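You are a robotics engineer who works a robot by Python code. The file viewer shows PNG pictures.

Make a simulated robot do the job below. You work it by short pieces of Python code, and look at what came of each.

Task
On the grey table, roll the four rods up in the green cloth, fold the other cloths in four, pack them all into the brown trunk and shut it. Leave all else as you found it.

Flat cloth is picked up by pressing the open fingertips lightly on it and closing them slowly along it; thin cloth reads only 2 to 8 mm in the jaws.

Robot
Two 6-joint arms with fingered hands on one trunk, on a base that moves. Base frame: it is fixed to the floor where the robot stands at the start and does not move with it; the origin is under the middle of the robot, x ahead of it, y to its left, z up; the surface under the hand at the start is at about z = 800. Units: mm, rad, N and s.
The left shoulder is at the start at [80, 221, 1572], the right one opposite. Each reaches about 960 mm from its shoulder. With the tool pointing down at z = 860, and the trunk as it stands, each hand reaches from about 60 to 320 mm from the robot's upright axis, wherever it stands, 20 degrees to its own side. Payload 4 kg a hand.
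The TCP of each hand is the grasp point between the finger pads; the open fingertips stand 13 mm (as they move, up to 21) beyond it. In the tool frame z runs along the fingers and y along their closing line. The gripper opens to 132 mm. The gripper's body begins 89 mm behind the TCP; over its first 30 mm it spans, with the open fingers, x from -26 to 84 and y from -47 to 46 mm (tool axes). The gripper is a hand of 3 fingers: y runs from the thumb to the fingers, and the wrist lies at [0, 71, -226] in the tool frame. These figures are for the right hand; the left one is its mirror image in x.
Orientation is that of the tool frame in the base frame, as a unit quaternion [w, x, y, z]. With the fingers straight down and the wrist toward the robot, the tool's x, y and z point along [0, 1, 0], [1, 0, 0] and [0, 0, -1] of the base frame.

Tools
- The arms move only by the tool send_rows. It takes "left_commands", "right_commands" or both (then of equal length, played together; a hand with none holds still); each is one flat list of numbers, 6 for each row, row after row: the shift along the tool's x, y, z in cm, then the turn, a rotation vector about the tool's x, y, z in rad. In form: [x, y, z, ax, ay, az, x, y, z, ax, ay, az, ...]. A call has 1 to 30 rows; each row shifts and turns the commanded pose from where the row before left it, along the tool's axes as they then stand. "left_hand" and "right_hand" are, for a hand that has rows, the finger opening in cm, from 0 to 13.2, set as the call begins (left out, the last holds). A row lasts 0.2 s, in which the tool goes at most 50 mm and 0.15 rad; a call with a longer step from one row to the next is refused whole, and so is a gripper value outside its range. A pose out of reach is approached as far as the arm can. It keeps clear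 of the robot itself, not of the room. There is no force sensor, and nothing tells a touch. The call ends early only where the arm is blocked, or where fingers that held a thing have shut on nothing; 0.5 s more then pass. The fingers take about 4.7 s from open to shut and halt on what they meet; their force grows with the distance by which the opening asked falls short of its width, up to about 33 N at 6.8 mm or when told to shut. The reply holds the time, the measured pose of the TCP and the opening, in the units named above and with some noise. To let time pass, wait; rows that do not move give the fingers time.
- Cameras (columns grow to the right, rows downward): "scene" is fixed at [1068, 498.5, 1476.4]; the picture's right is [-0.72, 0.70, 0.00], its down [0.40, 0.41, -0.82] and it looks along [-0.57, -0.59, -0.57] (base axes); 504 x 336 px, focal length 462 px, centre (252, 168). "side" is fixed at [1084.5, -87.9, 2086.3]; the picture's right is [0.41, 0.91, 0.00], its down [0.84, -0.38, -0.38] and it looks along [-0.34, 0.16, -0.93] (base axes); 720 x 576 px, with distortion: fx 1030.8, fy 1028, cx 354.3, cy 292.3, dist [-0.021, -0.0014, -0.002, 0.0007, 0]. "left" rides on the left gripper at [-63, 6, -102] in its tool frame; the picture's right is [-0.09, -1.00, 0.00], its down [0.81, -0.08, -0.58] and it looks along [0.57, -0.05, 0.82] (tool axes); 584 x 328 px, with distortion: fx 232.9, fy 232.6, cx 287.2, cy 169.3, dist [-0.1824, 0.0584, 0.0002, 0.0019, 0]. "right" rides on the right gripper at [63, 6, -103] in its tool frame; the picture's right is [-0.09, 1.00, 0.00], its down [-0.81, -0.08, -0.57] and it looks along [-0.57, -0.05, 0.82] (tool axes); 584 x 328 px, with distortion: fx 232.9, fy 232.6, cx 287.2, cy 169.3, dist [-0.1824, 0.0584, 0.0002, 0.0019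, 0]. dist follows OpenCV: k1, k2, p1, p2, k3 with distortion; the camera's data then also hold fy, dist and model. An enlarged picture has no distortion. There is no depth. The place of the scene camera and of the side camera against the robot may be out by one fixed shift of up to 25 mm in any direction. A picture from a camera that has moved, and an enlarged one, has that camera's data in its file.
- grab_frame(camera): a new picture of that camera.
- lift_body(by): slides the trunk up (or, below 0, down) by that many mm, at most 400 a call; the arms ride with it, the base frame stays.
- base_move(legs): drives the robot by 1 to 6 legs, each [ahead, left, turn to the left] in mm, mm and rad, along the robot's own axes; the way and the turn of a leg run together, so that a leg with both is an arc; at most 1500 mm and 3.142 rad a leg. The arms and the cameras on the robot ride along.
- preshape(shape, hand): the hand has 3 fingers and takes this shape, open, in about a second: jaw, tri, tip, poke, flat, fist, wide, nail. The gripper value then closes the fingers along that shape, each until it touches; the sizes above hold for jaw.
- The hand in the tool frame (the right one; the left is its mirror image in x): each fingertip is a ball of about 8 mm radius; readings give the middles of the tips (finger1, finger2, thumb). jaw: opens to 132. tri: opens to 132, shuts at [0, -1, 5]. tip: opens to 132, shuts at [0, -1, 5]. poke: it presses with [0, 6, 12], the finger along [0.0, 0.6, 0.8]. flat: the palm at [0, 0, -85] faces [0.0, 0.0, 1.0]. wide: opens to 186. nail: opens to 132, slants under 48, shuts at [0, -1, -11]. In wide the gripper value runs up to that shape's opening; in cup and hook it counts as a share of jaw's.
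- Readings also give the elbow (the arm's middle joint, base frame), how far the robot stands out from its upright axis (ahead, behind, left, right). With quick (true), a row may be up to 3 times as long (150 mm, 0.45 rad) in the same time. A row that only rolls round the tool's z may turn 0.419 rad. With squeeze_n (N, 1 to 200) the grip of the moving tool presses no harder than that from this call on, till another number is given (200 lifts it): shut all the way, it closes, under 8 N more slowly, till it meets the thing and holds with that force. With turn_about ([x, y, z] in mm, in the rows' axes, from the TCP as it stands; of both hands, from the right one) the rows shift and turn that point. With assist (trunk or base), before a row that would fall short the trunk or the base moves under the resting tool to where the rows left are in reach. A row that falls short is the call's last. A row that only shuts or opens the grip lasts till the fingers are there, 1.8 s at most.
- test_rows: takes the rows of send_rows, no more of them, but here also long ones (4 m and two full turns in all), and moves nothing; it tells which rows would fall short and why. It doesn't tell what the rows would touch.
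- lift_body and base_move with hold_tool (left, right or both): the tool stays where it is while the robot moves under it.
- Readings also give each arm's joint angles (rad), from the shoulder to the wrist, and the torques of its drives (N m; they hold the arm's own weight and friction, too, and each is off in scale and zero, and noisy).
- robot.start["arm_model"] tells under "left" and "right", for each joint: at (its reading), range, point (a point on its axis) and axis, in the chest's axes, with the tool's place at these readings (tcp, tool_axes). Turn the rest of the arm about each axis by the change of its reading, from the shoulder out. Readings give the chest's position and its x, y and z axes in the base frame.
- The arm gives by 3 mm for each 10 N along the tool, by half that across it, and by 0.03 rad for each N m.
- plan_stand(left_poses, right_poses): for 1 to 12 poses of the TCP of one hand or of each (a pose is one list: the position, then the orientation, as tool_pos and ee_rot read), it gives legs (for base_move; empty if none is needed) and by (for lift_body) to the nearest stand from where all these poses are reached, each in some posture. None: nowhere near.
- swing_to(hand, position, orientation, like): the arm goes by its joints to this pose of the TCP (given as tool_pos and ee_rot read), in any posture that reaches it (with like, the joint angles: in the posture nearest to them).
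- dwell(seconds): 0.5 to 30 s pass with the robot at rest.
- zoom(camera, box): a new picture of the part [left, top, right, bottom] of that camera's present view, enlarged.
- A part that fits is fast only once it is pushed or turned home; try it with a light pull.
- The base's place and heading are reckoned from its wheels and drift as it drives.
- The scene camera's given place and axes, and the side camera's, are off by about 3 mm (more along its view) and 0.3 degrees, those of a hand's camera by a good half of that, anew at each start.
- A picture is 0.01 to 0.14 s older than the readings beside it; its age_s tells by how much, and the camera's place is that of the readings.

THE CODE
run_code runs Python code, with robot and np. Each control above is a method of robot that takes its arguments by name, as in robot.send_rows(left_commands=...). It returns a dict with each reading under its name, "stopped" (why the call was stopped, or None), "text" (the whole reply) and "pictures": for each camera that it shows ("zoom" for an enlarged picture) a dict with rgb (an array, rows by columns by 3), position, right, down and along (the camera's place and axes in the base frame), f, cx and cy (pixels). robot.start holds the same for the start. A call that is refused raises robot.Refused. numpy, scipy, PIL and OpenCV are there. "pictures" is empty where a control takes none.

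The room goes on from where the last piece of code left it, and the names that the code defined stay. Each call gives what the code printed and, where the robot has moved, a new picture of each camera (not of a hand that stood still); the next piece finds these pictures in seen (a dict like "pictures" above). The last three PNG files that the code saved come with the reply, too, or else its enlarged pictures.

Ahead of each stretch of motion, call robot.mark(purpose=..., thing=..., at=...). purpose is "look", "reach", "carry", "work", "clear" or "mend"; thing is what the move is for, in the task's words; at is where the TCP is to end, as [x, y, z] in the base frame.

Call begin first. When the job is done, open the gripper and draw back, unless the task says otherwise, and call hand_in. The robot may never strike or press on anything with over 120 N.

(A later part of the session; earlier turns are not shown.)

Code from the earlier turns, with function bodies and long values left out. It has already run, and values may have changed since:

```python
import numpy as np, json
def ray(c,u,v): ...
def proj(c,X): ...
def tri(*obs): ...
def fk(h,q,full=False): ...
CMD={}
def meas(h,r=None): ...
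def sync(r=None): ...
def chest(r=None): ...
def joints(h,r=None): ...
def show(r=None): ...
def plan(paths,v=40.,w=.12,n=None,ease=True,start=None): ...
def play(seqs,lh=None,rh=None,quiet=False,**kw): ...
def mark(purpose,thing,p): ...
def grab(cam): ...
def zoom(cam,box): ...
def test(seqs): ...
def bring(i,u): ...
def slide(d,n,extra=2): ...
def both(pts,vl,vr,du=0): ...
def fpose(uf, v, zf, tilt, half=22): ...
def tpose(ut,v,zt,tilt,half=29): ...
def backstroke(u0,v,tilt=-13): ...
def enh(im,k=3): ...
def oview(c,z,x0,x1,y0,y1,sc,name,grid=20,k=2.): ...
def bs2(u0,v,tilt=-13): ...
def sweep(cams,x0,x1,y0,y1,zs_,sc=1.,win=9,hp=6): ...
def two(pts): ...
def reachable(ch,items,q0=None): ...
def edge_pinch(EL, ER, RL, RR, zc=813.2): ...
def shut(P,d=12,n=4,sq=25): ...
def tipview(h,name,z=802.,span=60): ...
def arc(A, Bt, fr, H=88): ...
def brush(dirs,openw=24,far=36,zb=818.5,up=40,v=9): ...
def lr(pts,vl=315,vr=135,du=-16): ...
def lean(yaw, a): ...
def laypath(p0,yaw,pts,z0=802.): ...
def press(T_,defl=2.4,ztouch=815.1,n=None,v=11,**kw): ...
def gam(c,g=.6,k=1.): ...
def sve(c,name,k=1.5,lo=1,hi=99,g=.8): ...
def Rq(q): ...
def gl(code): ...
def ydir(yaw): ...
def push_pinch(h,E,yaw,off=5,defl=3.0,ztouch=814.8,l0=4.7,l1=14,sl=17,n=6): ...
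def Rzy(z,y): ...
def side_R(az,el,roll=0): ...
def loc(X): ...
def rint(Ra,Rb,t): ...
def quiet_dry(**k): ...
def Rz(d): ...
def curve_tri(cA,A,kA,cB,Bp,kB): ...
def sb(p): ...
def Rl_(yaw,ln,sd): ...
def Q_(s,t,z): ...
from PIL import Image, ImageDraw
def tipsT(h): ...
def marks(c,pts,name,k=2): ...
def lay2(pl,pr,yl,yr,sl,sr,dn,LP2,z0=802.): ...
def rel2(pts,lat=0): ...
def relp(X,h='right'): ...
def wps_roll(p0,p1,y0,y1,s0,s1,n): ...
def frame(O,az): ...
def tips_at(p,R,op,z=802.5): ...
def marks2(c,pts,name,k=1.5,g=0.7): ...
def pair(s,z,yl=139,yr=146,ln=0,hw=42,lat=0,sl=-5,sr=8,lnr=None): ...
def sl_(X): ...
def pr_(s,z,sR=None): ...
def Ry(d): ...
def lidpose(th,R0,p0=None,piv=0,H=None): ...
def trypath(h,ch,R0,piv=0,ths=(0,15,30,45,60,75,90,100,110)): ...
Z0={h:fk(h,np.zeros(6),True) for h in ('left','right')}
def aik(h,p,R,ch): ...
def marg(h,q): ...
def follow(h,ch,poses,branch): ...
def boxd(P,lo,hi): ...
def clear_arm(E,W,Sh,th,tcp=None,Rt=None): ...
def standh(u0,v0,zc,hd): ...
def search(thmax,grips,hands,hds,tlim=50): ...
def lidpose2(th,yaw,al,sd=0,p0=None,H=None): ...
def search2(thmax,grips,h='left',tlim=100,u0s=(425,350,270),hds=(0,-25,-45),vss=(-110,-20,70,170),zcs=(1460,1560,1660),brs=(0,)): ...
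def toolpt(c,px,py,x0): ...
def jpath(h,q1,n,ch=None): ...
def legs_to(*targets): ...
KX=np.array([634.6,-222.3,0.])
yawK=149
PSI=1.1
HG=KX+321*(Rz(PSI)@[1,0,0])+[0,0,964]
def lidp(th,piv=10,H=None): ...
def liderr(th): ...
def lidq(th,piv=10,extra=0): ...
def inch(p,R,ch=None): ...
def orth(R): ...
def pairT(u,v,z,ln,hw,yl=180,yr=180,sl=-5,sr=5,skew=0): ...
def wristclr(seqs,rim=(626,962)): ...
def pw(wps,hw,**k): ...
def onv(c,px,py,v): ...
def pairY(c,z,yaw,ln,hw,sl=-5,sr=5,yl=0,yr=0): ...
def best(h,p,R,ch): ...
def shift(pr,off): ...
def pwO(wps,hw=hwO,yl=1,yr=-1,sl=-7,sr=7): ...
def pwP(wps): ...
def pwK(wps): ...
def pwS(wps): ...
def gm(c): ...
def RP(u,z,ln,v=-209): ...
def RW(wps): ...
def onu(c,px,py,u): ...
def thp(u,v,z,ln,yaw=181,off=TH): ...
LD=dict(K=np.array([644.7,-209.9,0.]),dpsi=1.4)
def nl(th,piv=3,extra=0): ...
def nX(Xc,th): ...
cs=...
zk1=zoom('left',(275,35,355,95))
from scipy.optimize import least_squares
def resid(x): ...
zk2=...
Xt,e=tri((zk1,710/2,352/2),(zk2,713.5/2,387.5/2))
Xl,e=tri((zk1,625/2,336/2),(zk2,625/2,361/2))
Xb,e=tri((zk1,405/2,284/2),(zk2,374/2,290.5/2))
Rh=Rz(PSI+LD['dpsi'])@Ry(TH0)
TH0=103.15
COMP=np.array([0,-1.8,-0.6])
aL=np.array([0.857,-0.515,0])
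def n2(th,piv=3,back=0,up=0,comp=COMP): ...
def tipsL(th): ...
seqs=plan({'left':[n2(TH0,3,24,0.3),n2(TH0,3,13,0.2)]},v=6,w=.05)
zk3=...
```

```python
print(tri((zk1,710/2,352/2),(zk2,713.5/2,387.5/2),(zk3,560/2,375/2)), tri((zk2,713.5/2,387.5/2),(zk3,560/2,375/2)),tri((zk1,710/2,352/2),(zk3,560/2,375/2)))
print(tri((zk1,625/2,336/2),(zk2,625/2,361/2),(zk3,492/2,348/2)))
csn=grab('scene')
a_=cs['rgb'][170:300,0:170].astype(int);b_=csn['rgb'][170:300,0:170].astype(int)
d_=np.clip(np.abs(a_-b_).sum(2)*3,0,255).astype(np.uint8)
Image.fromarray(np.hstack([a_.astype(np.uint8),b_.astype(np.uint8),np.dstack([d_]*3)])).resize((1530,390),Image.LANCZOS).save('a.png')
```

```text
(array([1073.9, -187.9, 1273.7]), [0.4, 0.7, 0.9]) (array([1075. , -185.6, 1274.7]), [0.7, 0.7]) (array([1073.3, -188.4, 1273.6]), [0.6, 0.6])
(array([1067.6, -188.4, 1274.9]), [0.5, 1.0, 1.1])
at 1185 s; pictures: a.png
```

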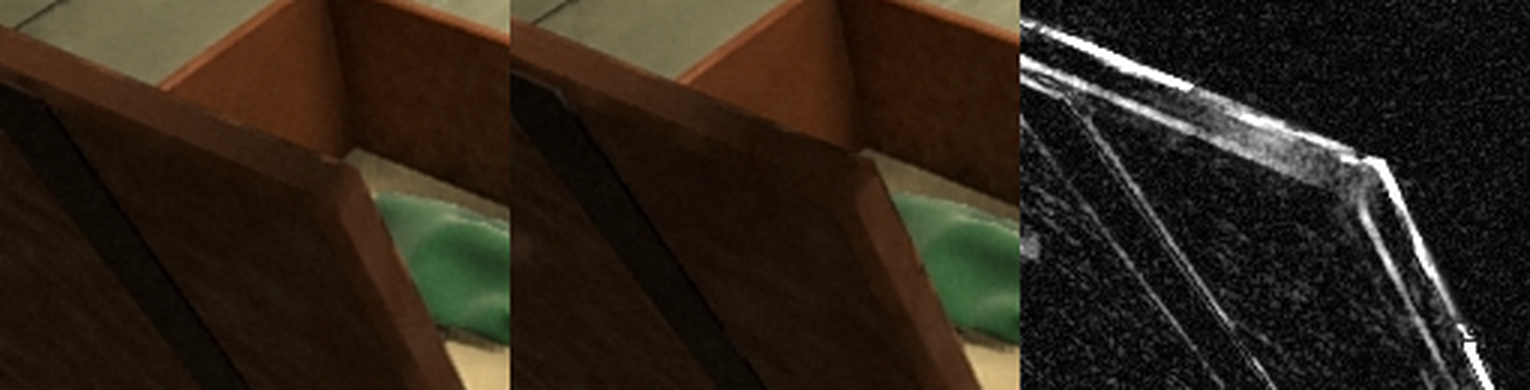

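```python
def kp(z_,th,dv=0): return nX([KX[0]-2.9,KX[1]+dv,z_],th)
def fit(c_,top,low=None):
    def rs(x):
        o=[proj(c_,kp(999.3,x[0],x[1]))[0]-np.array(top)/2]
        if low is not None:o.append(proj(c_,kp(992.5,x[0],x[1]))[0]-np.array(low)/2)
        return np.concatenate(o)
    f=least_squares(rs,[103,0]);return f.x.round(2),f.fun.round(1)
print(fit(zk1,(710,352),(625,336)),fit(zk2,(713.5,387.5),(625,361)),fit(zk3,(560,375),(492,348)))
th3,dv3=fit(zk3,(560,375),(492,348))[0]
Rh=Rz(PSI+LD['dpsi'])@Ry(th3);base=kp(973.8,th3,dv3)
for tp_,px_ in zip(tipsT('left'),((300,255),(290,525),(815,437))):
    o_,r_=ray(zk3,px_[0]/2,px_[1]/2);r_=r_/np.linalg.norm(r_);Xv=o_+r_*np.linalg.norm(tp_-o_)
    print('reading',((tp_-base)@Rh).round(1),'seen',((Xv-base)@Rh).round(1))
zf=zoom('left',(170,85,330,205));sve(zf,'a.png',2.2,g=.55)
```

```text
(array([102.99,  -0.3 ]), array([ 0.5,  1. , -0.6, -0.9])) (array([103.13,  -0.21]), array([ 2.1,  0.2, -2.2, -0.1])) (array([102.63,  -1.83]), array([-0., -0.,  0.,  0.]))
reading [-11.6  24.9  12.7] seen [-10.2  23.9  14.8]
reading [-23.9   4.2  13.1] seen [-22.8   3.8  14.3]
reading [ 0.6  3.5 47.9] seen [ 1.3  3.7 48.5]
at 1185 s; pictures: a.png
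```

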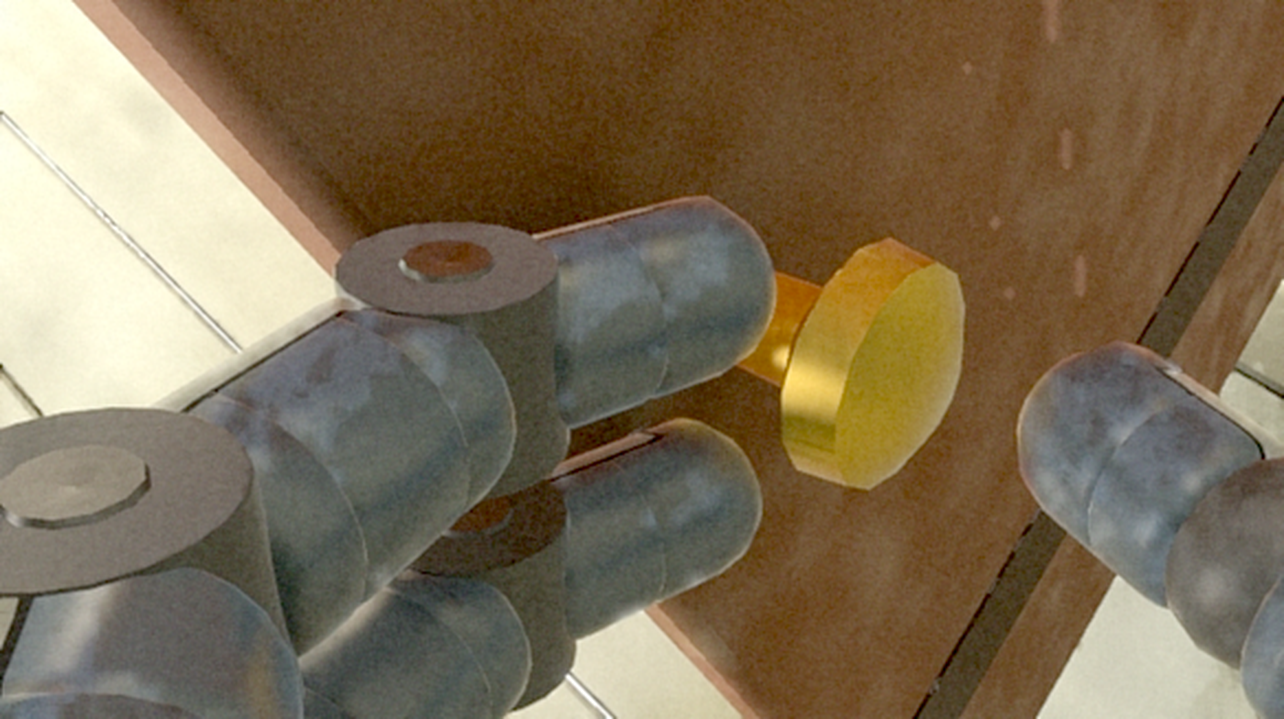

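```python
DV=-0.8
def n3(th,al=50,back=0,h=10.3,comp=COMP,yf=20.1,rad=0):
    """finger-ball midpoint 8.6+back mm short of the knob axis, h above the lid"""
    Rh=Rz(LD['dpsi'])@Rz(PSI)@Ry(th)@Rz(-PSI); R1=Rl_(yawK,al,0)
    rr=np.interp(th,[0,15,50,90,120],[0,0.2,1.8,2.8,3.0])+rad
    base=nX([KX[0]-rr,KX[1]+DV,973.8],th)
    F_=-aL*(8.6+back)+np.array([0,0,h])
    return base+Rh@(F_-R1@np.array([0,yf,5.]))+comp,Rh@R1
chN=chest()
def toOld(X): return Rz(-LD['dpsi'])@(np.array(X)-LD['K'])+KX
for al in (50,):
  for th in (103,95,88,80,72,64,50,30,15,0):
    p_,R_=n3(th,al); b_=best('left',p_,R_,chN)
    sol=[s for s in aik('left',p_,R_,chN) if np.allclose(s[0],b_[1])][0]
    Sh_=chN[0]+chN[1]@Z0['left'][2][1]
    E_,W_=toOld(sol[1]),toOld(sol[2])
    f_=np.linspace(0,1,41)[:,None];P_=E_*(1-f_)+W_*f_;Pl=(P_-HG)@Ry(th)+HG;d_=boxd(Pl,np.array([609,-458,962.]),np.array([970,14,975.]))
    print(al,th,p_.round(0),'mg %.2f'%b_[0],b_[1].round(2),'axis-lid %.0f at %.2f'%(d_.min(),f_[d_.argmin(),0]),'elbow %.0f'%d_[0])
print(meas('left')[0].round(1),n3(TH0,58,13,10.)[0].round(1))
```

```text
50 103 [1076. -193. 1270.] mg 0.37 [ 0.34  0.99  0.76  0.59 -1.63 -2.52] axis-lid 115 at 0.45 elbow 183
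50 95 [1032. -195. 1282.] mg 0.26 [ 0.29  0.8   1.22  0.52 -1.74 -2.41] axis-lid 84 at 0.38 elbow 151
50 88 [ 993. -197. 1288.] mg 0.22 [ 0.24  0.68  1.5   0.45 -1.79 -2.37] axis-lid 72 at 0.35 elbow 139
50 80 [ 947. -199. 1288.] mg 0.20 [ 0.16  0.56  1.75  0.34 -1.81 -2.35] axis-lid 65 at 0.35 elbow 133
50 72 [ 903. -201. 1283.] mg 0.22 [ 0.06  0.45  1.96  0.2  -1.79 -2.35] axis-lid 66 at 0.35 elbow 133
50 64 [ 859. -202. 1270.] mg 0.27 [-0.07  0.33  2.12  0.04 -1.74 -2.36] axis-lid 74 at 0.35 elbow 138
50 50 [ 788. -206. 1235.] mg 0.29 [-0.35  0.12  2.27 -0.31 -1.56 -2.31] axis-lid 101 at 0.38 elbow 162
50 30 [ 707. -209. 1158.] mg 0.40 [-0.79 -0.11  2.17 -0.9  -1.32 -1.98] axis-lid 145 at 0.48 elbow 216
50 15 [ 666. -211. 1084.] mg 0.68 [-1.03 -0.14  1.87 -1.31 -1.33 -1.65] axis-lid 171 at 0.53 elbow 249
50 0 [ 645. -212. 1002.] mg 0.56 [-1.17 -0.04  1.4  -1.61 -1.44 -1.35] axis-lid 194 at 0.73 elbow 287
[1079.7 -180.6 1282.7] [1080.  -184.5 1282.3]
at 1185 s; pictures: none, as the robot has not moved
```

```python
def n3(th,al=50,back=0,h=10.3,comp=COMP,yf=20.1,rad=0,yaw=149):
    Rh=Rz(LD['dpsi'])@Rz(PSI)@Ry(th)@Rz(-PSI); R1=Rl_(yaw,al,0); a_=Rz(yaw-180)@np.array([1.,0,0])
    rr=np.interp(th,[0,15,50,90,120],[0,0.2,1.8,2.8,3.0])+rad
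    base=nX([KX[0]-rr,KX[1]+DV,973.8],th)
    F_=-a_*(8.6+back)+np.array([0,0,h])
    return base+Rh@(F_-R1@np.array([0,yf,5.]))+comp,Rh@R1
def arc_eval(al,yaw,ch):
    mg=9;dm=999;fm=0;tm=0;tg=0
    for th in list(range(0,104,4))+[103]:
        p_,R_=n3(th,al,yaw=yaw); b_=best('left',p_,R_,ch)
        if b_ is None: return None
        sol=[s for s in aik('left',p_,R_,ch) if np.allclose(s[0],b_[1])][0]
        E_,W_=toOld(sol[1]),toOld(sol[2])
        f_=np.linspace(0,1,41)[:,None];P_=E_*(1-f_)+W_*f_;Pl=(P_-HG)@Ry(th)+HG;d_=boxd(Pl,np.array([609,-458,962.]),np.array([970,14,975.]))
        if b_[0]<mg: mg=b_[0];tg=th
        if d_.min()<dm: dm=d_.min();fm=f_[d_.argmin(),0];tm=th
    return round(mg,2),tg,round(dm),round(fm,2),tm
for al in (50,52,55,65):
    for yaw in (149,142,135,128):
        print(al,yaw,arc_eval(al,yaw,chN))
```

```text
50 149 (np.float64(0.2), 80, 65, np.float64(0.35), 76)
50 142 (np.float64(0.25), 44, 58, np.float64(0.4), 80)
50 135 (np.float64(0.23), 44, 52, np.float64(0.45), 84)
50 128 (np.float64(0.23), 44, 45, np.float64(0.5), 84)
52 149 (np.float64(0.21), 80, 68, np.float64(0.35), 76)
52 142 (np.float64(0.25), 44, 61, np.float64(0.4), 80)
52 135 (np.float64(0.23), 44, 54, np.float64(0.48), 84)
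52 128 (np.float64(0.23), 44, 47, np.float64(0.52), 88)
55 149 (np.float64(0.23), 80, 72, np.float64(0.38), 80)
55 142 (np.float64(0.23), 48, 66, np.float64(0.43), 80)
55 135 (np.float64(0.22), 48, 58, np.float64(0.48), 84)
55 128 (np.float64(0.22), 48, 50, np.float64(0.55), 88)
65 149 (np.float64(0.24), 52, 89, np.float64(0.43), 84)
65 142 (np.float64(0.21), 52, 82, np.float64(0.5), 88)
65 135 (np.float64(0.19), 52, 73, np.float64(0.55), 88)
65 128 (np.float64(0.19), 52, 63, np.float64(0.62), 92)
at 1185 s; pictures: none, as the robot has not moved
```

```python
for al in (50,52,54):
    for yaw in (154,158,162,166):
        print(al,yaw,arc_eval(al,yaw,chN), arc_eval(al,yaw,(chN[0]+[0,0,8],chN[1])))
print([np.round(x,1) for x in Z0['left'][2]])
```

```text
50 154 (np.float64(0.14), 76, 69, np.float64(0.32), 76) (np.float64(0.16), 80, 73, np.float64(0.32), 76)
50 158 (np.float64(0.09), 76, 72, np.float64(0.3), 76) (np.float64(0.11), 76, 76, np.float64(0.3), 76)
50 162 (np.float64(0.05), 76, 75, np.float64(0.28), 72) (np.float64(0.07), 76, 79, np.float64(0.28), 72)
50 166 None None
52 154 (np.float64(0.15), 80, 72, np.float64(0.32), 76) (np.float64(0.17), 80, 76, np.float64(0.32), 76)
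52 158 (np.float64(0.1), 76, 75, np.float64(0.3), 76) (np.float64(0.12), 80, 79, np.float64(0.3), 76)
52 162 (np.float64(0.06), 76, 78, np.float64(0.28), 76) (np.float64(0.08), 76, 82, np.float64(0.28), 76)
52 166 (np.float64(0.02), 76, 81, np.float64(0.25), 72) (np.float64(0.04), 76, 84, np.float64(0.25), 72)
54 154 (np.float64(0.16), 80, 75, np.float64(0.32), 76) (np.float64(0.18), 80, 79, np.float64(0.32), 76)
54 158 (np.float64(0.11), 80, 78, np.float64(0.3), 76) (np.float64(0.13), 80, 82, np.float64(0.32), 76)
54 162 (np.float64(0.07), 76, 81, np.float64(0.3), 76) (np.float64(0.09), 76, 85, np.float64(0.3), 76)
54 166 (np.float64(0.03), 76, 84, np.float64(0.28), 76) (np.float64(0.05), 76, 88, np.float64(0.28), 76)
[array([ 73.6, 220.8, 104. ]), array([ 74. , 220.8,   0.4]), array([ 113.4,  220.8, -374.5]), array([  75.9,  220.8, -484.1]), array([  76.8,  220.8, -716.6]), array([  77. ,  220.8, -786.7])]
at 1185 s; pictures: none, as the robot has not moved
```

```python
def fore_clr(q,ch,th):
    _,_,pts,_=fk('left',q,True); pts=np.array([toOld(ch[0]+ch[1]@x) for x in pts])
    E_,P3,W_=pts[2],pts[3],pts[4]; ax=(W_-P3)/np.linalg.norm(W_-P3); Ln=np.linalg.norm(W_-P3)
    s_=np.linspace(-90,Ln,34); P_=P3+s_[:,None]*ax; rad=np.interp(s_,[-90,-20,0,50,60,Ln-80,Ln-60,Ln],[48,52,50,46,41,41,48,56])
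    P_=np.vstack([P_,E_]);rad=np.r_[rad,64]
    Pl=(P_-HG)@Ry(th)+HG;d_=boxd(Pl,np.array([609,-458,962.]),np.array([970,14,975.]))-rad
    return d_.min(),(np.r_[s_,-999])[d_.argmin()]
def arc_eval(al,yaw,ch,step=6):
    mg=9;dm=999;fm=0;tm=0;tg=0
    for th in list(range(0,103,step))+[103]:
        p_,R_=n3(th,al,yaw=yaw); b_=best('left',p_,R_,ch)
        if b_ is None: return None
        d_,s_=fore_clr(b_[1],ch,th)
        if b_[0]<mg: mg=b_[0];tg=th
        if d_<dm: dm=d_;fm=s_;tm=th
    return float(round(mg,2)),tg,round(dm),round(fm),tm,float(round(b_[1][2],2))
for al,yaw in ((65,149),(58,149),(55,149),(50,149),(50,156),(54,156)): print(al,yaw,arc_eval(al,yaw,chN))
for dv_ in (20,40,60):
  for du_ in (0,):
    for dh in (0,8,-8):
        c_=(chN[0]+[du_,dv_,8],Rz(dh)@chN[1]); print(dv_,du_,dh,[arc_eval(50,y_,c_) for y_ in (149,156)])
```

```text
65 149 (0.24, 54, 23, 27, 84, 1.18)
58 149 (0.24, 84, 8, 18, 84, 1.01)
55 149 (0.23, 84, 3, 8, 78, 0.93)
50 149 (0.2, 78, -7, -2, 78, 0.76)
50 156 (0.12, 78, -3, -12, 78, 0.63)
54 156 (0.14, 78, 5, -12, 78, 0.79)
20 0 0 [(0.25, 78, -2, -2, 78, 0.64), (0.16, 78, 3, -12, 78, 0.45)]
20 0 8 [None, None]
20 0 -8 [(0.19, 78, -8, -2, 78, 0.88), (0.11, 78, -5, -12, 78, 0.79)]
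40 0 0 [(0.27, 78, 0, -2, 78, 0.5), None]
40 0 8 [None, None]
40 0 -8 [(0.22, 78, -7, -2, 78, 0.81), (0.13, 78, -3, -12, 78, 0.69)]
60 0 0 [None, None]
60 0 8 [None, None]
60 0 -8 [(0.25, 78, -6, -2, 78, 0.71), (0.16, 78, -1, -22, 78, 0.56)]
at 1185 s; pictures: none, as the robot has not moved
```

```python
cl=grab('left');pT,RT_=meas('left')
def toolray(px,py,x):
    o_,r_=ray(cl,px,py);o_=RT_.T@(o_-pT);r_=RT_.T@r_;return o_+r_*(x-o_[0])/r_[0]
for op,disc,ball,mid in ((24,(211,127),(256,128),(152,166)),(40,(195,128),(237,131),(139,170)),(56,(178,128),(222,129),(124,172)),(100,(143,130),(180,128),(101,179))):
    for xd in (-21.,):
        a_=toolray(*disc,xd);b_=toolray(*ball,-12);m_=toolray(*mid,xd-1)
        print(op,'joint',a_.round(1),'ball',b_.round(1),'mid',m_.round(1),'angle %.1f len %.1f'%(np.degrees(np.arctan2(a_[1]-b_[1],b_[2]-a_[2])),np.hypot(a_[1]-b_[1],b_[2]-a_[2])))
for dv_,du_,dh in ((0,-15,0),(0,-30,0),(0,0,4),(-20,0,8),(-20,-20,8),(-40,-20,10),(-40,-40,0)):
        c_=(chN[0]+[du_,dv_,8],Rz(dh)@chN[1]); print(dv_,du_,dh,[arc_eval(a_,149,c_) for a_ in (55,60)])
print([arc_eval(a_,y_,chN) for a_,y_ in ((60,149),(60,154),(62,149),(62,154))])
```

```text
24 joint [-21.   34.4 -14.6] ball [-12.   17.5   6.2] mid [-22.   44.7 -46.2] angle 39.1 len 26.8
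40 joint [-21.   40.7 -16.4] ball [-12.   26.4   1.3] mid [-22.   47.8 -48.8] angle 39.0 len 22.8
56 joint [-21.   47.8 -17.3] ball [-12.   34.2   2.4] mid [-22.   52.1 -50.4] angle 34.7 len 23.9
100 joint [-21.   61.8 -20.8] ball [-12.   55.5   0.6] mid [-22.   57.2 -54.6] angle 16.6 len 22.4
0 -15 0 [(0.26, 84, 12, 8, 78, 0.8), (0.28, 48, 21, 18, 84, 0.96)]
0 -30 0 [(0.28, 78, 17, 18, 78, 0.65), (0.29, 48, 27, 27, 84, 0.85)]
0 0 4 [(0.27, 78, 10, 8, 78, 0.8), (0.3, 84, 19, 18, 84, 0.96)]
-20 0 8 [(0.28, 78, 13, 8, 78, 0.75), (0.3, 84, 22, 18, 84, 0.92)]
-20 -20 8 [(0.3, 78, 20, 8, 78, 0.51), (0.32, 48, 29, 18, 78, 0.76)]
-40 -20 10 [(0.29, 78, 21, 18, 78, 0.53), (0.29, 48, 30, 27, 84, 0.78)]
-40 -40 0 [(0.22, 48, 18, 18, 78, 0.72), (0.2, 48, 27, 27, 84, 0.9)]
[(0.25, 84, 12, 18, 84, 1.06), (0.19, 84, 15, 8, 84, 1.0), (0.25, 48, 16, 18, 84, 1.11), (0.2, 84, 19, 8, 84, 1.05)]
at 1185 s; pictures: none, as the robot has not moved
```

```python
def arc_eval(al,yaw,ch,yf=32,step=6):
    mg=9;dm=999;fm=0;tm=0;tg=0
    for th in list(range(0,103,step))+[103]:
        p_,R_=n3(th,al,yaw=yaw,yf=yf); b_=best('left',p_,R_,ch)
        if b_ is None: return None
        d_,s_=fore_clr(b_[1],ch,th)
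        if b_[0]<mg: mg=b_[0];tg=th
        if d_<dm: dm=d_;fm=s_;tm=th
    return float(round(mg,2)),tg,round(dm),round(fm),tm,float(round(b_[1][2],2))
for a_,y_,yf_ in ((60,149,32),(60,152,32),(61,152,34),(62,152,36),(62,155,36)): print(a_,y_,yf_,arc_eval(a_,y_,chN,yf_))
```

```text
60 149 32 (0.27, 48, 7, 18, 84, 0.99)
60 152 32 (0.24, 84, 9, 8, 78, 0.95)
61 152 34 (0.25, 84, 10, 8, 84, 0.97)
62 152 36 (0.26, 84, 11, 8, 84, 0.98)
62 155 36 (0.22, 84, 13, 8, 78, 0.94)
at 1185 s; pictures: none, as the robot has not moved
```

```python
for du_,dv_,dh in ((-30,0,0),(-45,0,0),(-55,0,0),(-45,-15,0),(-60,-20,0),(-75,-30,0),(-45,-20,5),(-60,-40,8)):
        c_=(chN[0]+[du_,dv_,0],Rz(dh)@chN[1]); print(du_,dv_,dh,[arc_eval(a_,y_,c_,yf_) for a_,y_,yf_ in ((60,152,32),(57,152,27))])
```

```text
-30 0 0 [(0.28, 78, 20, 8, 78, 0.71), (0.25, 78, 16, 8, 78, 0.63)]
-45 0 0 [(0.3, 78, 25, 18, 78, 0.53), (0.27, 78, 22, 8, 78, 0.37)]
-55 0 0 [(0.22, 103, 29, 18, 78, 0.25), None]
-45 -15 0 [(0.28, 78, 24, 18, 78, 0.62), (0.25, 78, 21, 8, 78, 0.52)]
-60 -20 0 [(0.29, 78, 29, 18, 78, 0.41), None]
-75 -30 0 [None, None]
-45 -20 5 [(0.29, 103, 29, 18, 78, 0.33), None]
-60 -40 8 [None, None]
at 1185 s; pictures: none, as the robot has not moved
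```

```python
p_before=meas('left')[0].copy()
r=robot.base_move(legs=legs_to((375.6-45,121.5-15,-44.87)),hold_tool='left');sync(r);show()
print(chest()[0].round(1),(meas('left')[0]-p_before).round(1))
zk4=zoom('left',(235,95,355,185));sve(zk4,'a.png',2,g=.6)
cl=grab('left')
```

```text
t 1187.3 stopped None
  left [1079.9 -180.5 1282.8] yaw 161 tilt -41 side -29 err [0. 0. 0.] open 25.0 tips [[-12.0, 20.4, 4.9], [12.0, 19.9, 5.2], [-0.2, -20.9, 4.4]] q [ 0.4   1.02  0.8   0.53 -1.61 -2.53]
  right [ 368.8 -386.4 1169.3] yaw 95 tilt -0 side -0 err [0. 0. 0.] open 39.8 tips [[12.0, 28.2, 4.6], [-12.2, 28.4, 5.4], [0.2, -29.6, 4.2]] q [ 0.22 -0.22  2.49 -0.3  -1.62 -2.78]
[ 334.2  100.3 1578.6] [0.1 0.1 0.1]
at 1187 s; pictures: scene, right, side, a.png
```

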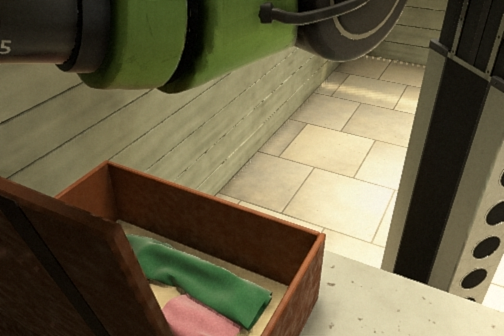

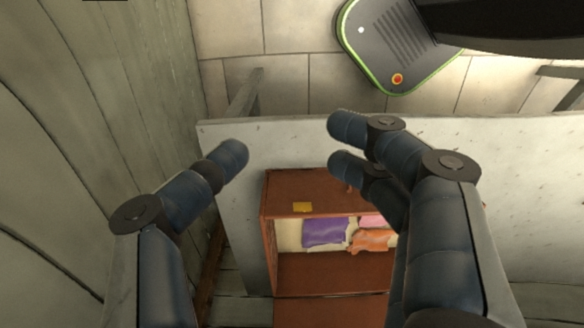

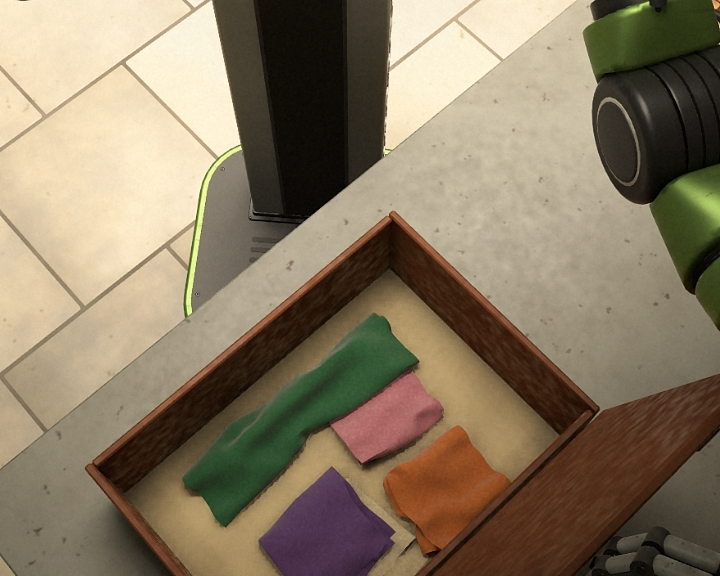

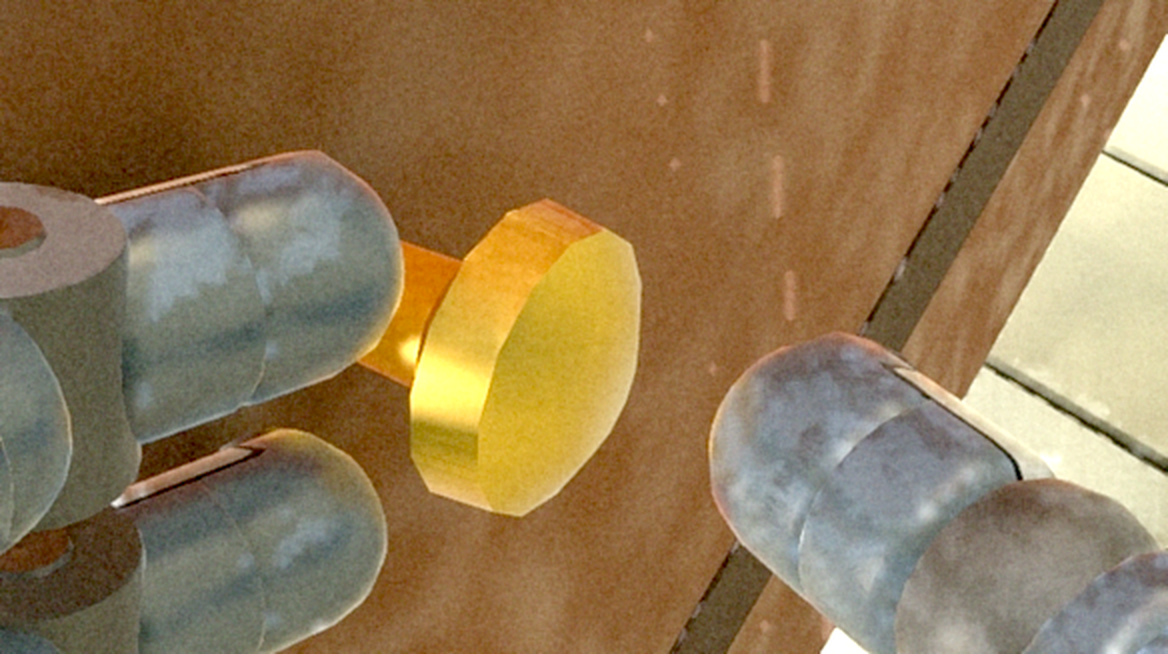

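```python
chN=chest();print(arc_eval(60,152,chN,32))
Z3=np.zeros(3)
def n4(th,back=0,h=9.8,rad=0,al=60): return n3(th,al,back=back,h=h,comp=Z3,yf=32,rad=rad,yaw=152)
seqs=plan({'left':[n4(TH0,12)]},v=4,w=.03,n=5,ease=False)
seqs['left']+= [seqs['left'][-1]]
if test(seqs):
    play(seqs,48,None)
    print(tipsL(TH0))
    zk5=zoom('left',(185,85,345,205));sve(zk5,'a.png',2.2,g=.6)
```

```text
(0.28, 78, 24, 18, 78, 0.62)
every row is in reach
t 1189.1 stopped None
  left [1089.4 -186.1 1276.1] yaw 164 tilt -40 side -27 err [ 0.3 -0.1  0.4] open 47.8 tips [[-11.5, 32.2, 4.6], [12.2, 31.9, 4.7], [-0.2, -33.0, 4.1]] q [ 0.38  1.06  0.72  0.46 -1.57 -2.54]
  right [ 368.8 -386.5 1169.3] yaw 95 tilt -0 side -0 err [ 0.1 -0.1  0. ] open 39.8 tips [[12.0, 28.2, 4.6], [-12.2, 28.4, 5.4], [0.2, -29.6, 4.2]] q [ 0.22 -0.22  2.49 -0.3  -1.62 -2.78]
[[-13.2  19.5  10. ]
 [-24.5  -1.4  10.2]
 [  9.2  -6.1  66.8]]
at 1189 s; pictures: scene, left, side, a.png
```

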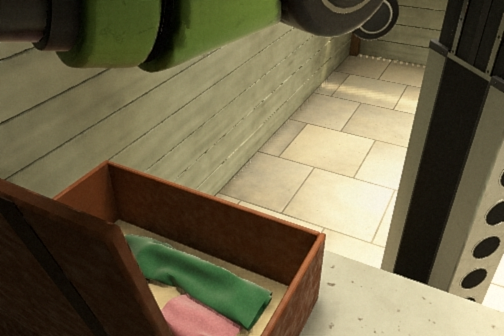

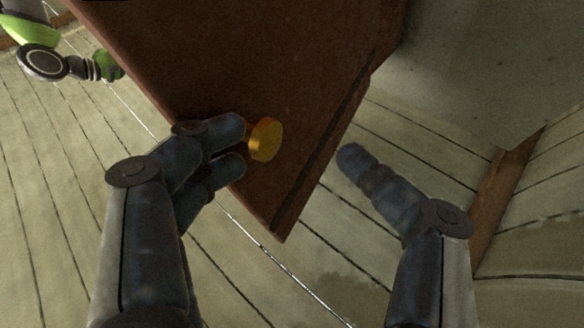

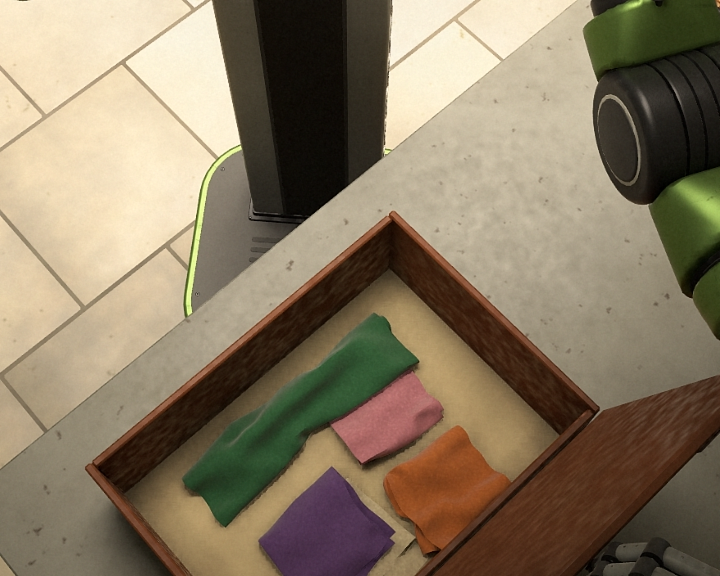

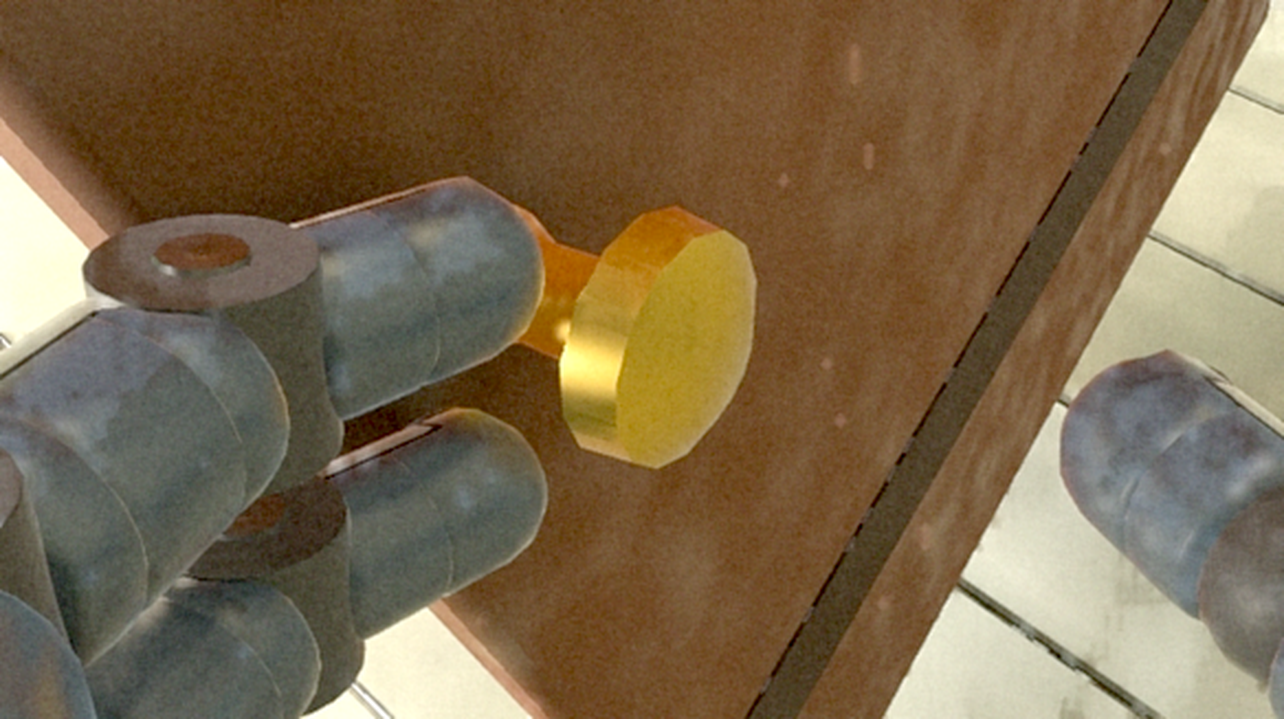

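```python
s=2/2.2
res=fit(zk5,(((730+645)/2)*s,((230+467)/2)*s),(((668+585)/2)*s,((207+450)/2)*s));print(res)
th5,dv5=res[0]
Rh=Rz(PSI+LD['dpsi'])@Ry(th5);base=kp(973.8,th5,dv5)
a_=Rz(152-180)@np.array([1.,0,0]);b_=Rz(152-180)@np.array([0,1.,0])
for tp_,px_ in zip(tipsT('left'),((455,265),(467,490),(1150,440))):
    o_,r_=ray(zk5,px_[0]/2.2,px_[1]/2.2);r_=r_/np.linalg.norm(r_);Xv=o_+r_*np.linalg.norm(tp_-o_)
    A1=(tp_-base)@Rh;A2=(Xv-base)@Rh
    print('reading along/lat/h',np.round([A1@a_,A1@b_,A1[2]],1),'seen',np.round([A2@a_,A2@b_,A2[2]],1))
```

```text
(array([102.71,  -2.11]), array([-1.4,  0.1,  1.5, -0.2]))
reading along/lat/h [-21.5  12.9  12.6] seen [-20.   13.2  14. ]
reading along/lat/h [-21.8 -10.8  12.9] seen [-20.6 -10.8  14.1]
reading along/lat/h [10.6  1.1 69.3] seen [11.1  1.4 71. ]
at 1189 s; pictures: none, as the robot has not moved
```

```python
DV=-1.9
seqs=plan({'left':[n4(102.7,10.5,h=10.0),n4(102.7,8,h=9.7)]},v=2,w=.03,n=3,ease=False)
seqs['left']+= [seqs['left'][-1]]
if test(seqs):
    play(seqs,48,None)
    zk6=zoom('left',(185,85,345,205));sve(zk6,'a.png',2.2,g=.6)
    print(proj(zk6,kp(999.3,102.7,-2.1))*2.2,proj(zk6,kp(992.5,102.7,-2.1))*2.2)
```

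```text
every row is in reach
t 1190.1 stopped None
  left [1086.6 -189.5 1273.5] yaw 165 tilt -39 side -27 err [ 0.7 -0.3  0.2] open 48.0 tips [[-12.3, 31.5, 6.6], [12.2, 31.9, 4.7], [-0.2, -33.0, 4.1]] q [ 0.38  1.05  0.74  0.45 -1.57 -2.54]
  right [ 369.1 -386.5 1169.2] yaw 95 tilt -0 side -0 err [ 0.4 -0.1 -0.1] open 39.8 tips [[12.0, 28.2, 4.6], [-12.2, 28.4, 5.4], [0.2, -29.6, 4.2]] q [ 0.22 -0.22  2.49 -0.3  -1.62 -2.78]
[[680.15454096 361.89933714]] [[623.49119886 340.63155837]]
at 1190 s; pictures: scene, left, side, a.png
```

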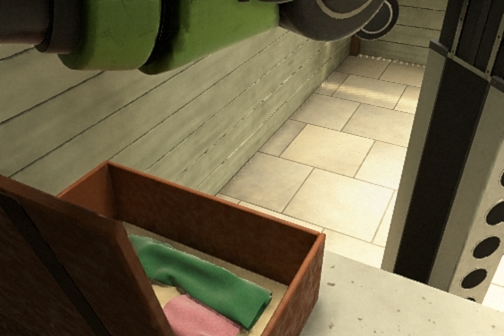

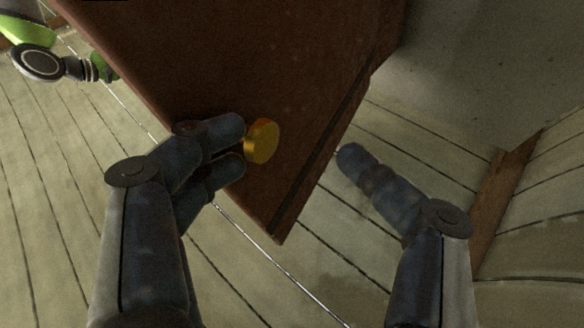

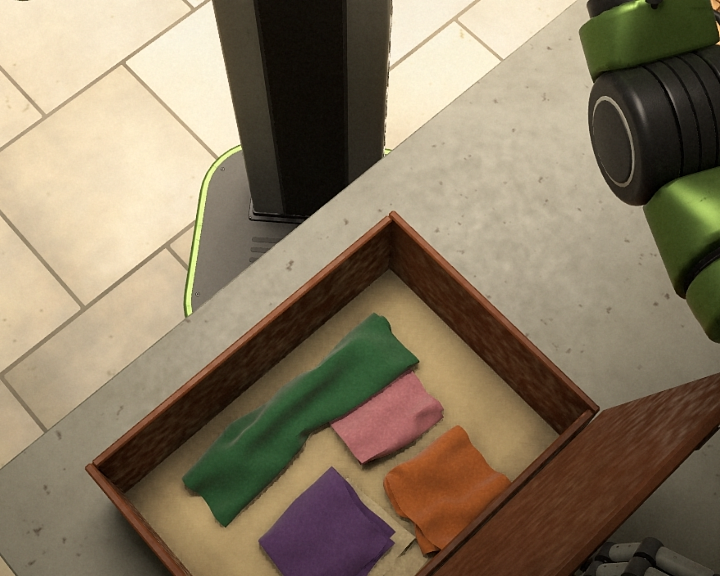

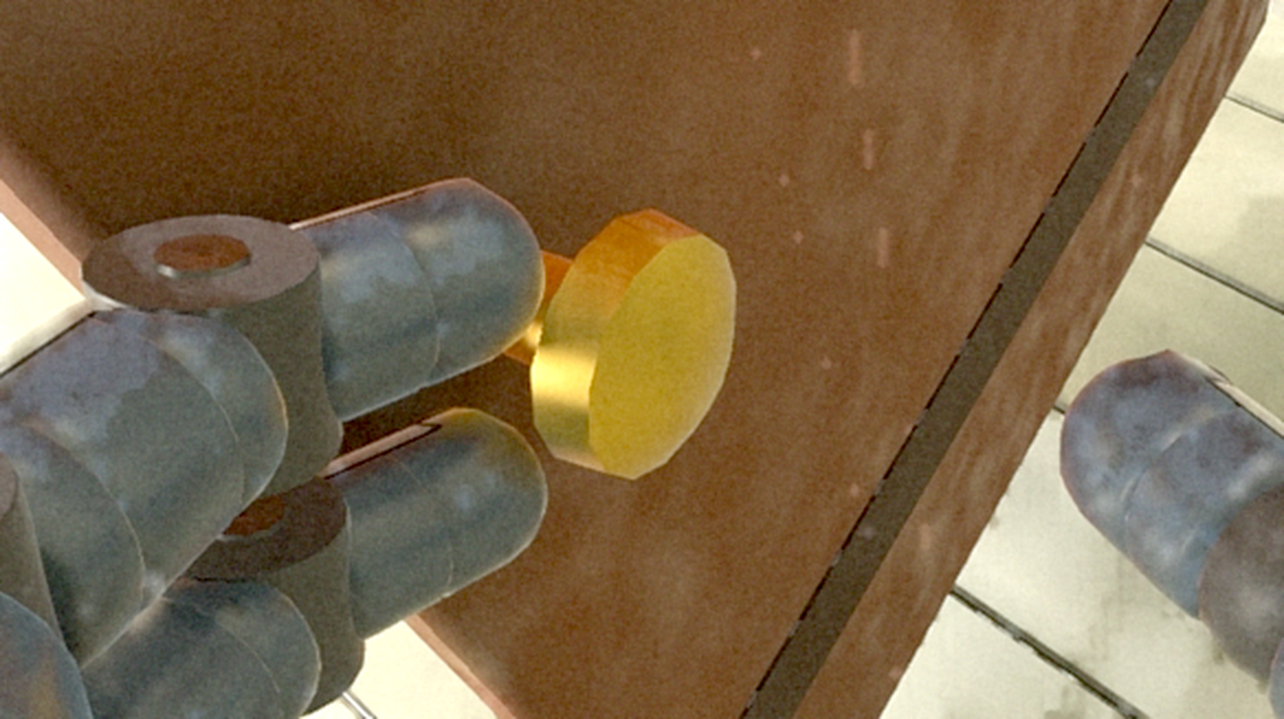

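```python
seqs=plan({'left':[n4(102.7,2,h=9.7)]},v=2,w=.03,n=3,ease=False)
seqs['left']+= [seqs['left'][-1]]
if test(seqs):
    play(seqs,48,None)
    zk7=zoom('left',(185,85,345,205));sve(zk7,'a.png',2.2,g=.6)
    print(proj(zk7,kp(999.3,102.35,-2.1))*2.2,proj(zk7,kp(992.5,102.35,-2.1))*2.2)
```

```text
every row is in reach
t 1191.3 stopped None
  left [1085.4 -191.8 1268.5] yaw 164 tilt -40 side -26 err [0.5 0.4 0.3] open 49.0 tips [[-11.7, 32.1, 5.0], [12.2, 33.1, 5.2], [-0.2, -33.0, 4.1]] q [ 0.37  1.05  0.72  0.45 -1.56 -2.54]
  right [ 369.1 -386.3 1169.3] yaw 95 tilt -0 side -0 err [0.3 0.1 0. ] open 39.8 tips [[12.0, 28.2, 4.6], [-12.2, 28.4, 5.4], [0.2, -29.6, 4.2]] q [ 0.22 -0.22  2.49 -0.3  -1.62 -2.78]
[[630.26337469 385.73831927]] [[573.45701201 363.13157663]]
at 1191 s; pictures: scene, left, side, a.png
```

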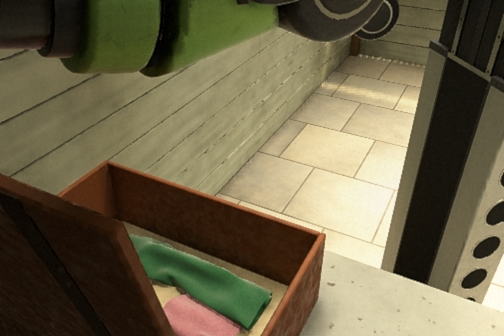

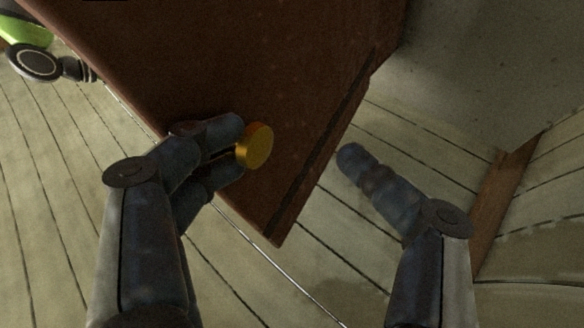

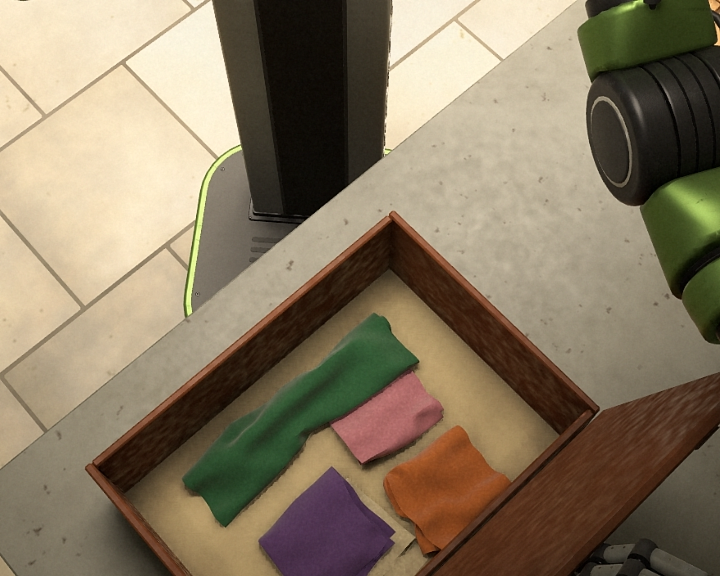

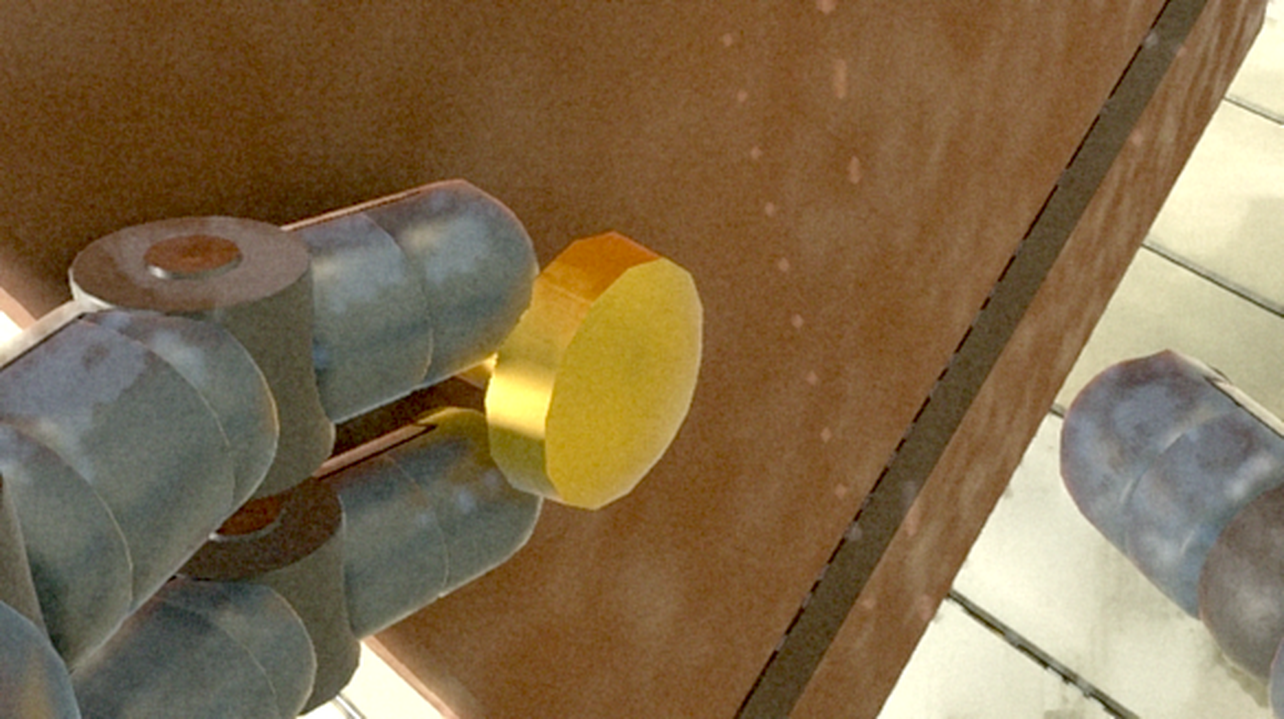

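```python
r=play({'left':[CMD['left']]*3},0,None,squeeze_n=14)
zk8=zoom('left',(185,85,345,205));sve(zk8,'a.png',2.2,g=.6)
print(tipsL(102.35))
```

```text
t 1194.6 stopped None
  left [1084.7 -190.7 1270.5] yaw 164 tilt -40 side -26 err [-0.2  1.4  2.3] open 16.5 tips [[-12.4, 26.1, 4.4], [11.5, 25.6, 4.6], [-0.5, 5.4, -2.4]] q [ 0.37  1.06  0.71  0.46 -1.56 -2.54]
  right [ 368.6 -386.  1169.4] yaw 95 tilt -0 side -0 err [-0.2  0.4  0.1] open 39.8 tips [[12.0, 28.2, 4.6], [-12.2, 28.4, 5.4], [0.2, -29.6, 4.2]] q [ 0.22 -0.22  2.49 -0.3  -1.62 -2.78]
[[ -3.4  14.5  16.5]
 [-14.6  -6.6  16.9]
 [ -5.    1.8  37.8]]
at 1195 s; pictures: scene, left, side, a.png
```

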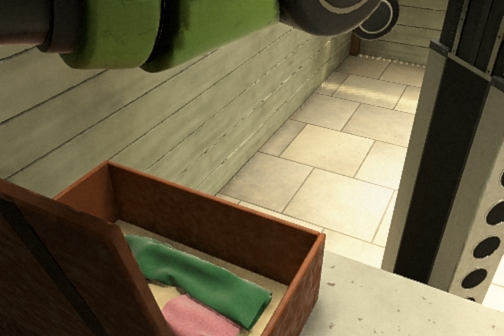

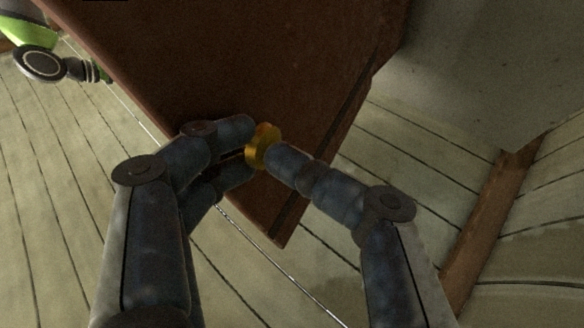

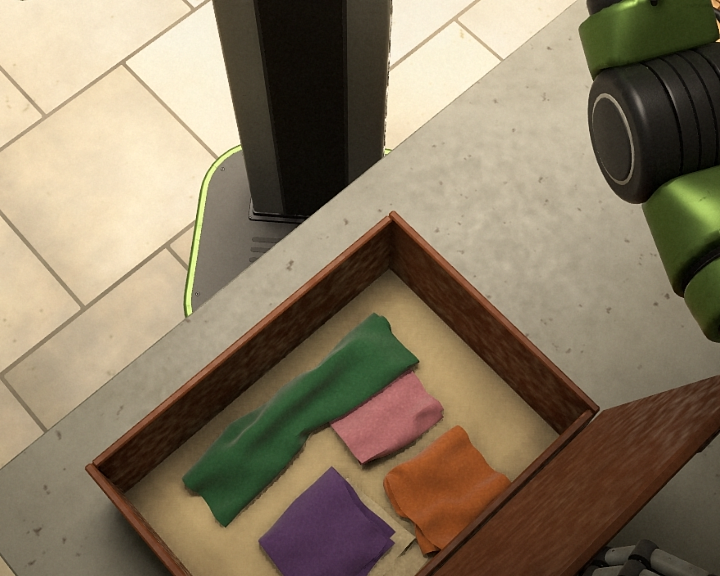

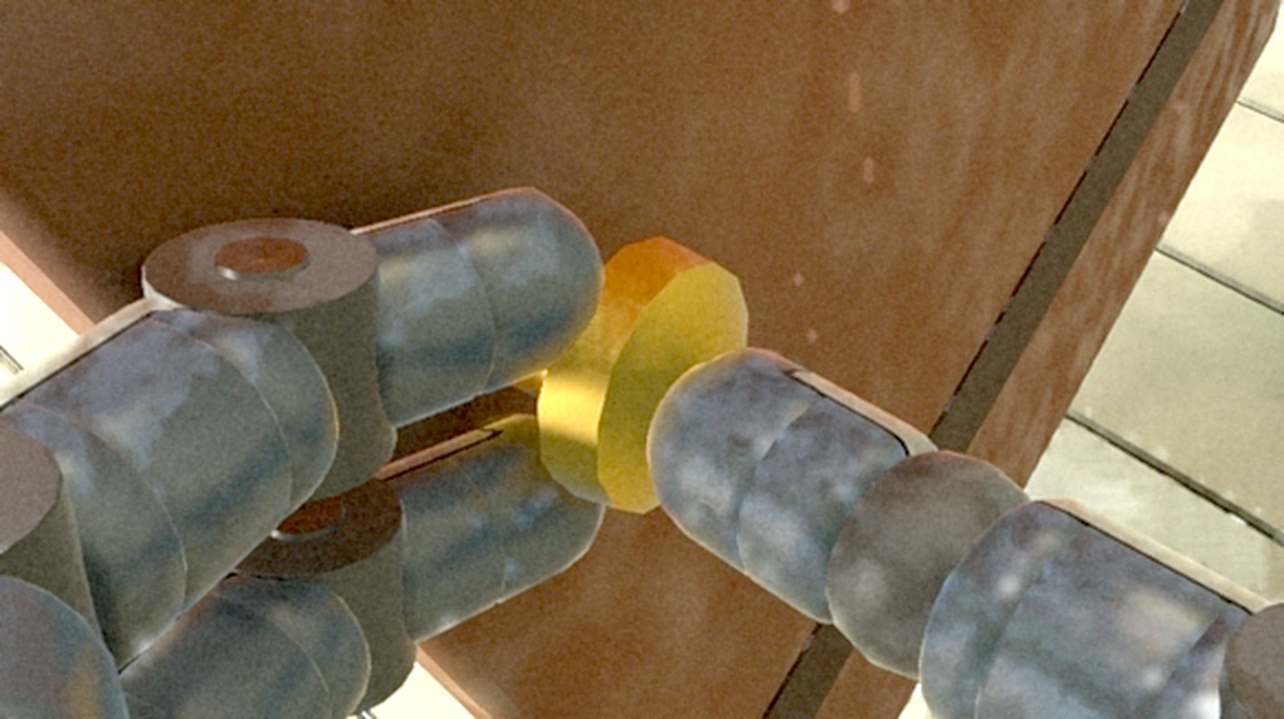

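```python
mark('work','trunk lid (shut it)',n4(0,2,9.7)[0])
LS=dict(th=102.7,rad=0.,dv=0.)
def lerr(th):
    Rh=Rz(PSI+LD['dpsi'])@Ry(th); return np.round(Rh.T@(meas('left')[0]-CMD['left'][0]),1)
def lid_to(th1,step=2.5,rad=None,ease=(True,True)):
    th0=LS['th'];n=max(2,int(np.ceil(abs(th1-th0)/step)))+2
    wt=np.ones(n)
    if ease[0]: wt[0]=.35;wt[1]=.7
    if ease[1]: wt[-1]=.35;wt[-2]=min(wt[-2],.7)
    f_=np.cumsum(wt)/wt.sum(); r0=LS['rad'];r1=r0 if rad is None else rad
    sq_={'left':[n4(th0+(th1-th0)*x,2,9.7,rad=r0+(r1-r0)*x) for x in f_]}
    if not test(sq_): return
    play(sq_,0,None,squeeze_n=14);LS['th']=th1;LS['rad']=r1
    print('err in lid axes (to hinge, left, normal)',lerr(th1),'fore clr',fore_clr(joints('left'),chest(),th1))
lid_to(88)
zk9=zoom('left',(185,85,345,205));sve(zk9,'a.png',2.2,g=.6)
```

```text
every row is in reach
t 1196.7 stopped None
  left [1003.3 -193.7 1290.2] yaw 167 tilt -28 side -26 err [-0.5  2.   1.8] open 16.5 tips [[-12.4, 26.1, 4.4], [11.5, 25.6, 4.6], [-0.5, 5.4, -2.4]] q [ 0.27  0.72  1.49  0.31 -1.74 -2.43]
  right [ 368.4 -386.  1169.5] yaw 95 tilt -0 side -0 err [-0.3  0.3  0.2] open 39.8 tips [[12.0, 28.2, 4.6], [-12.2, 28.4, 5.4], [0.2, -29.6, 4.2]] q [ 0.22 -0.22  2.49 -0.3  -1.62 -2.78]
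err in lid axes (to hinge, left, normal) [-1.8  2.  -0.4] fore clr (np.float64(31.77088837608281), np.float64(17.52768502023052))
at 1197 s; pictures: scene, left, side, a.png
```

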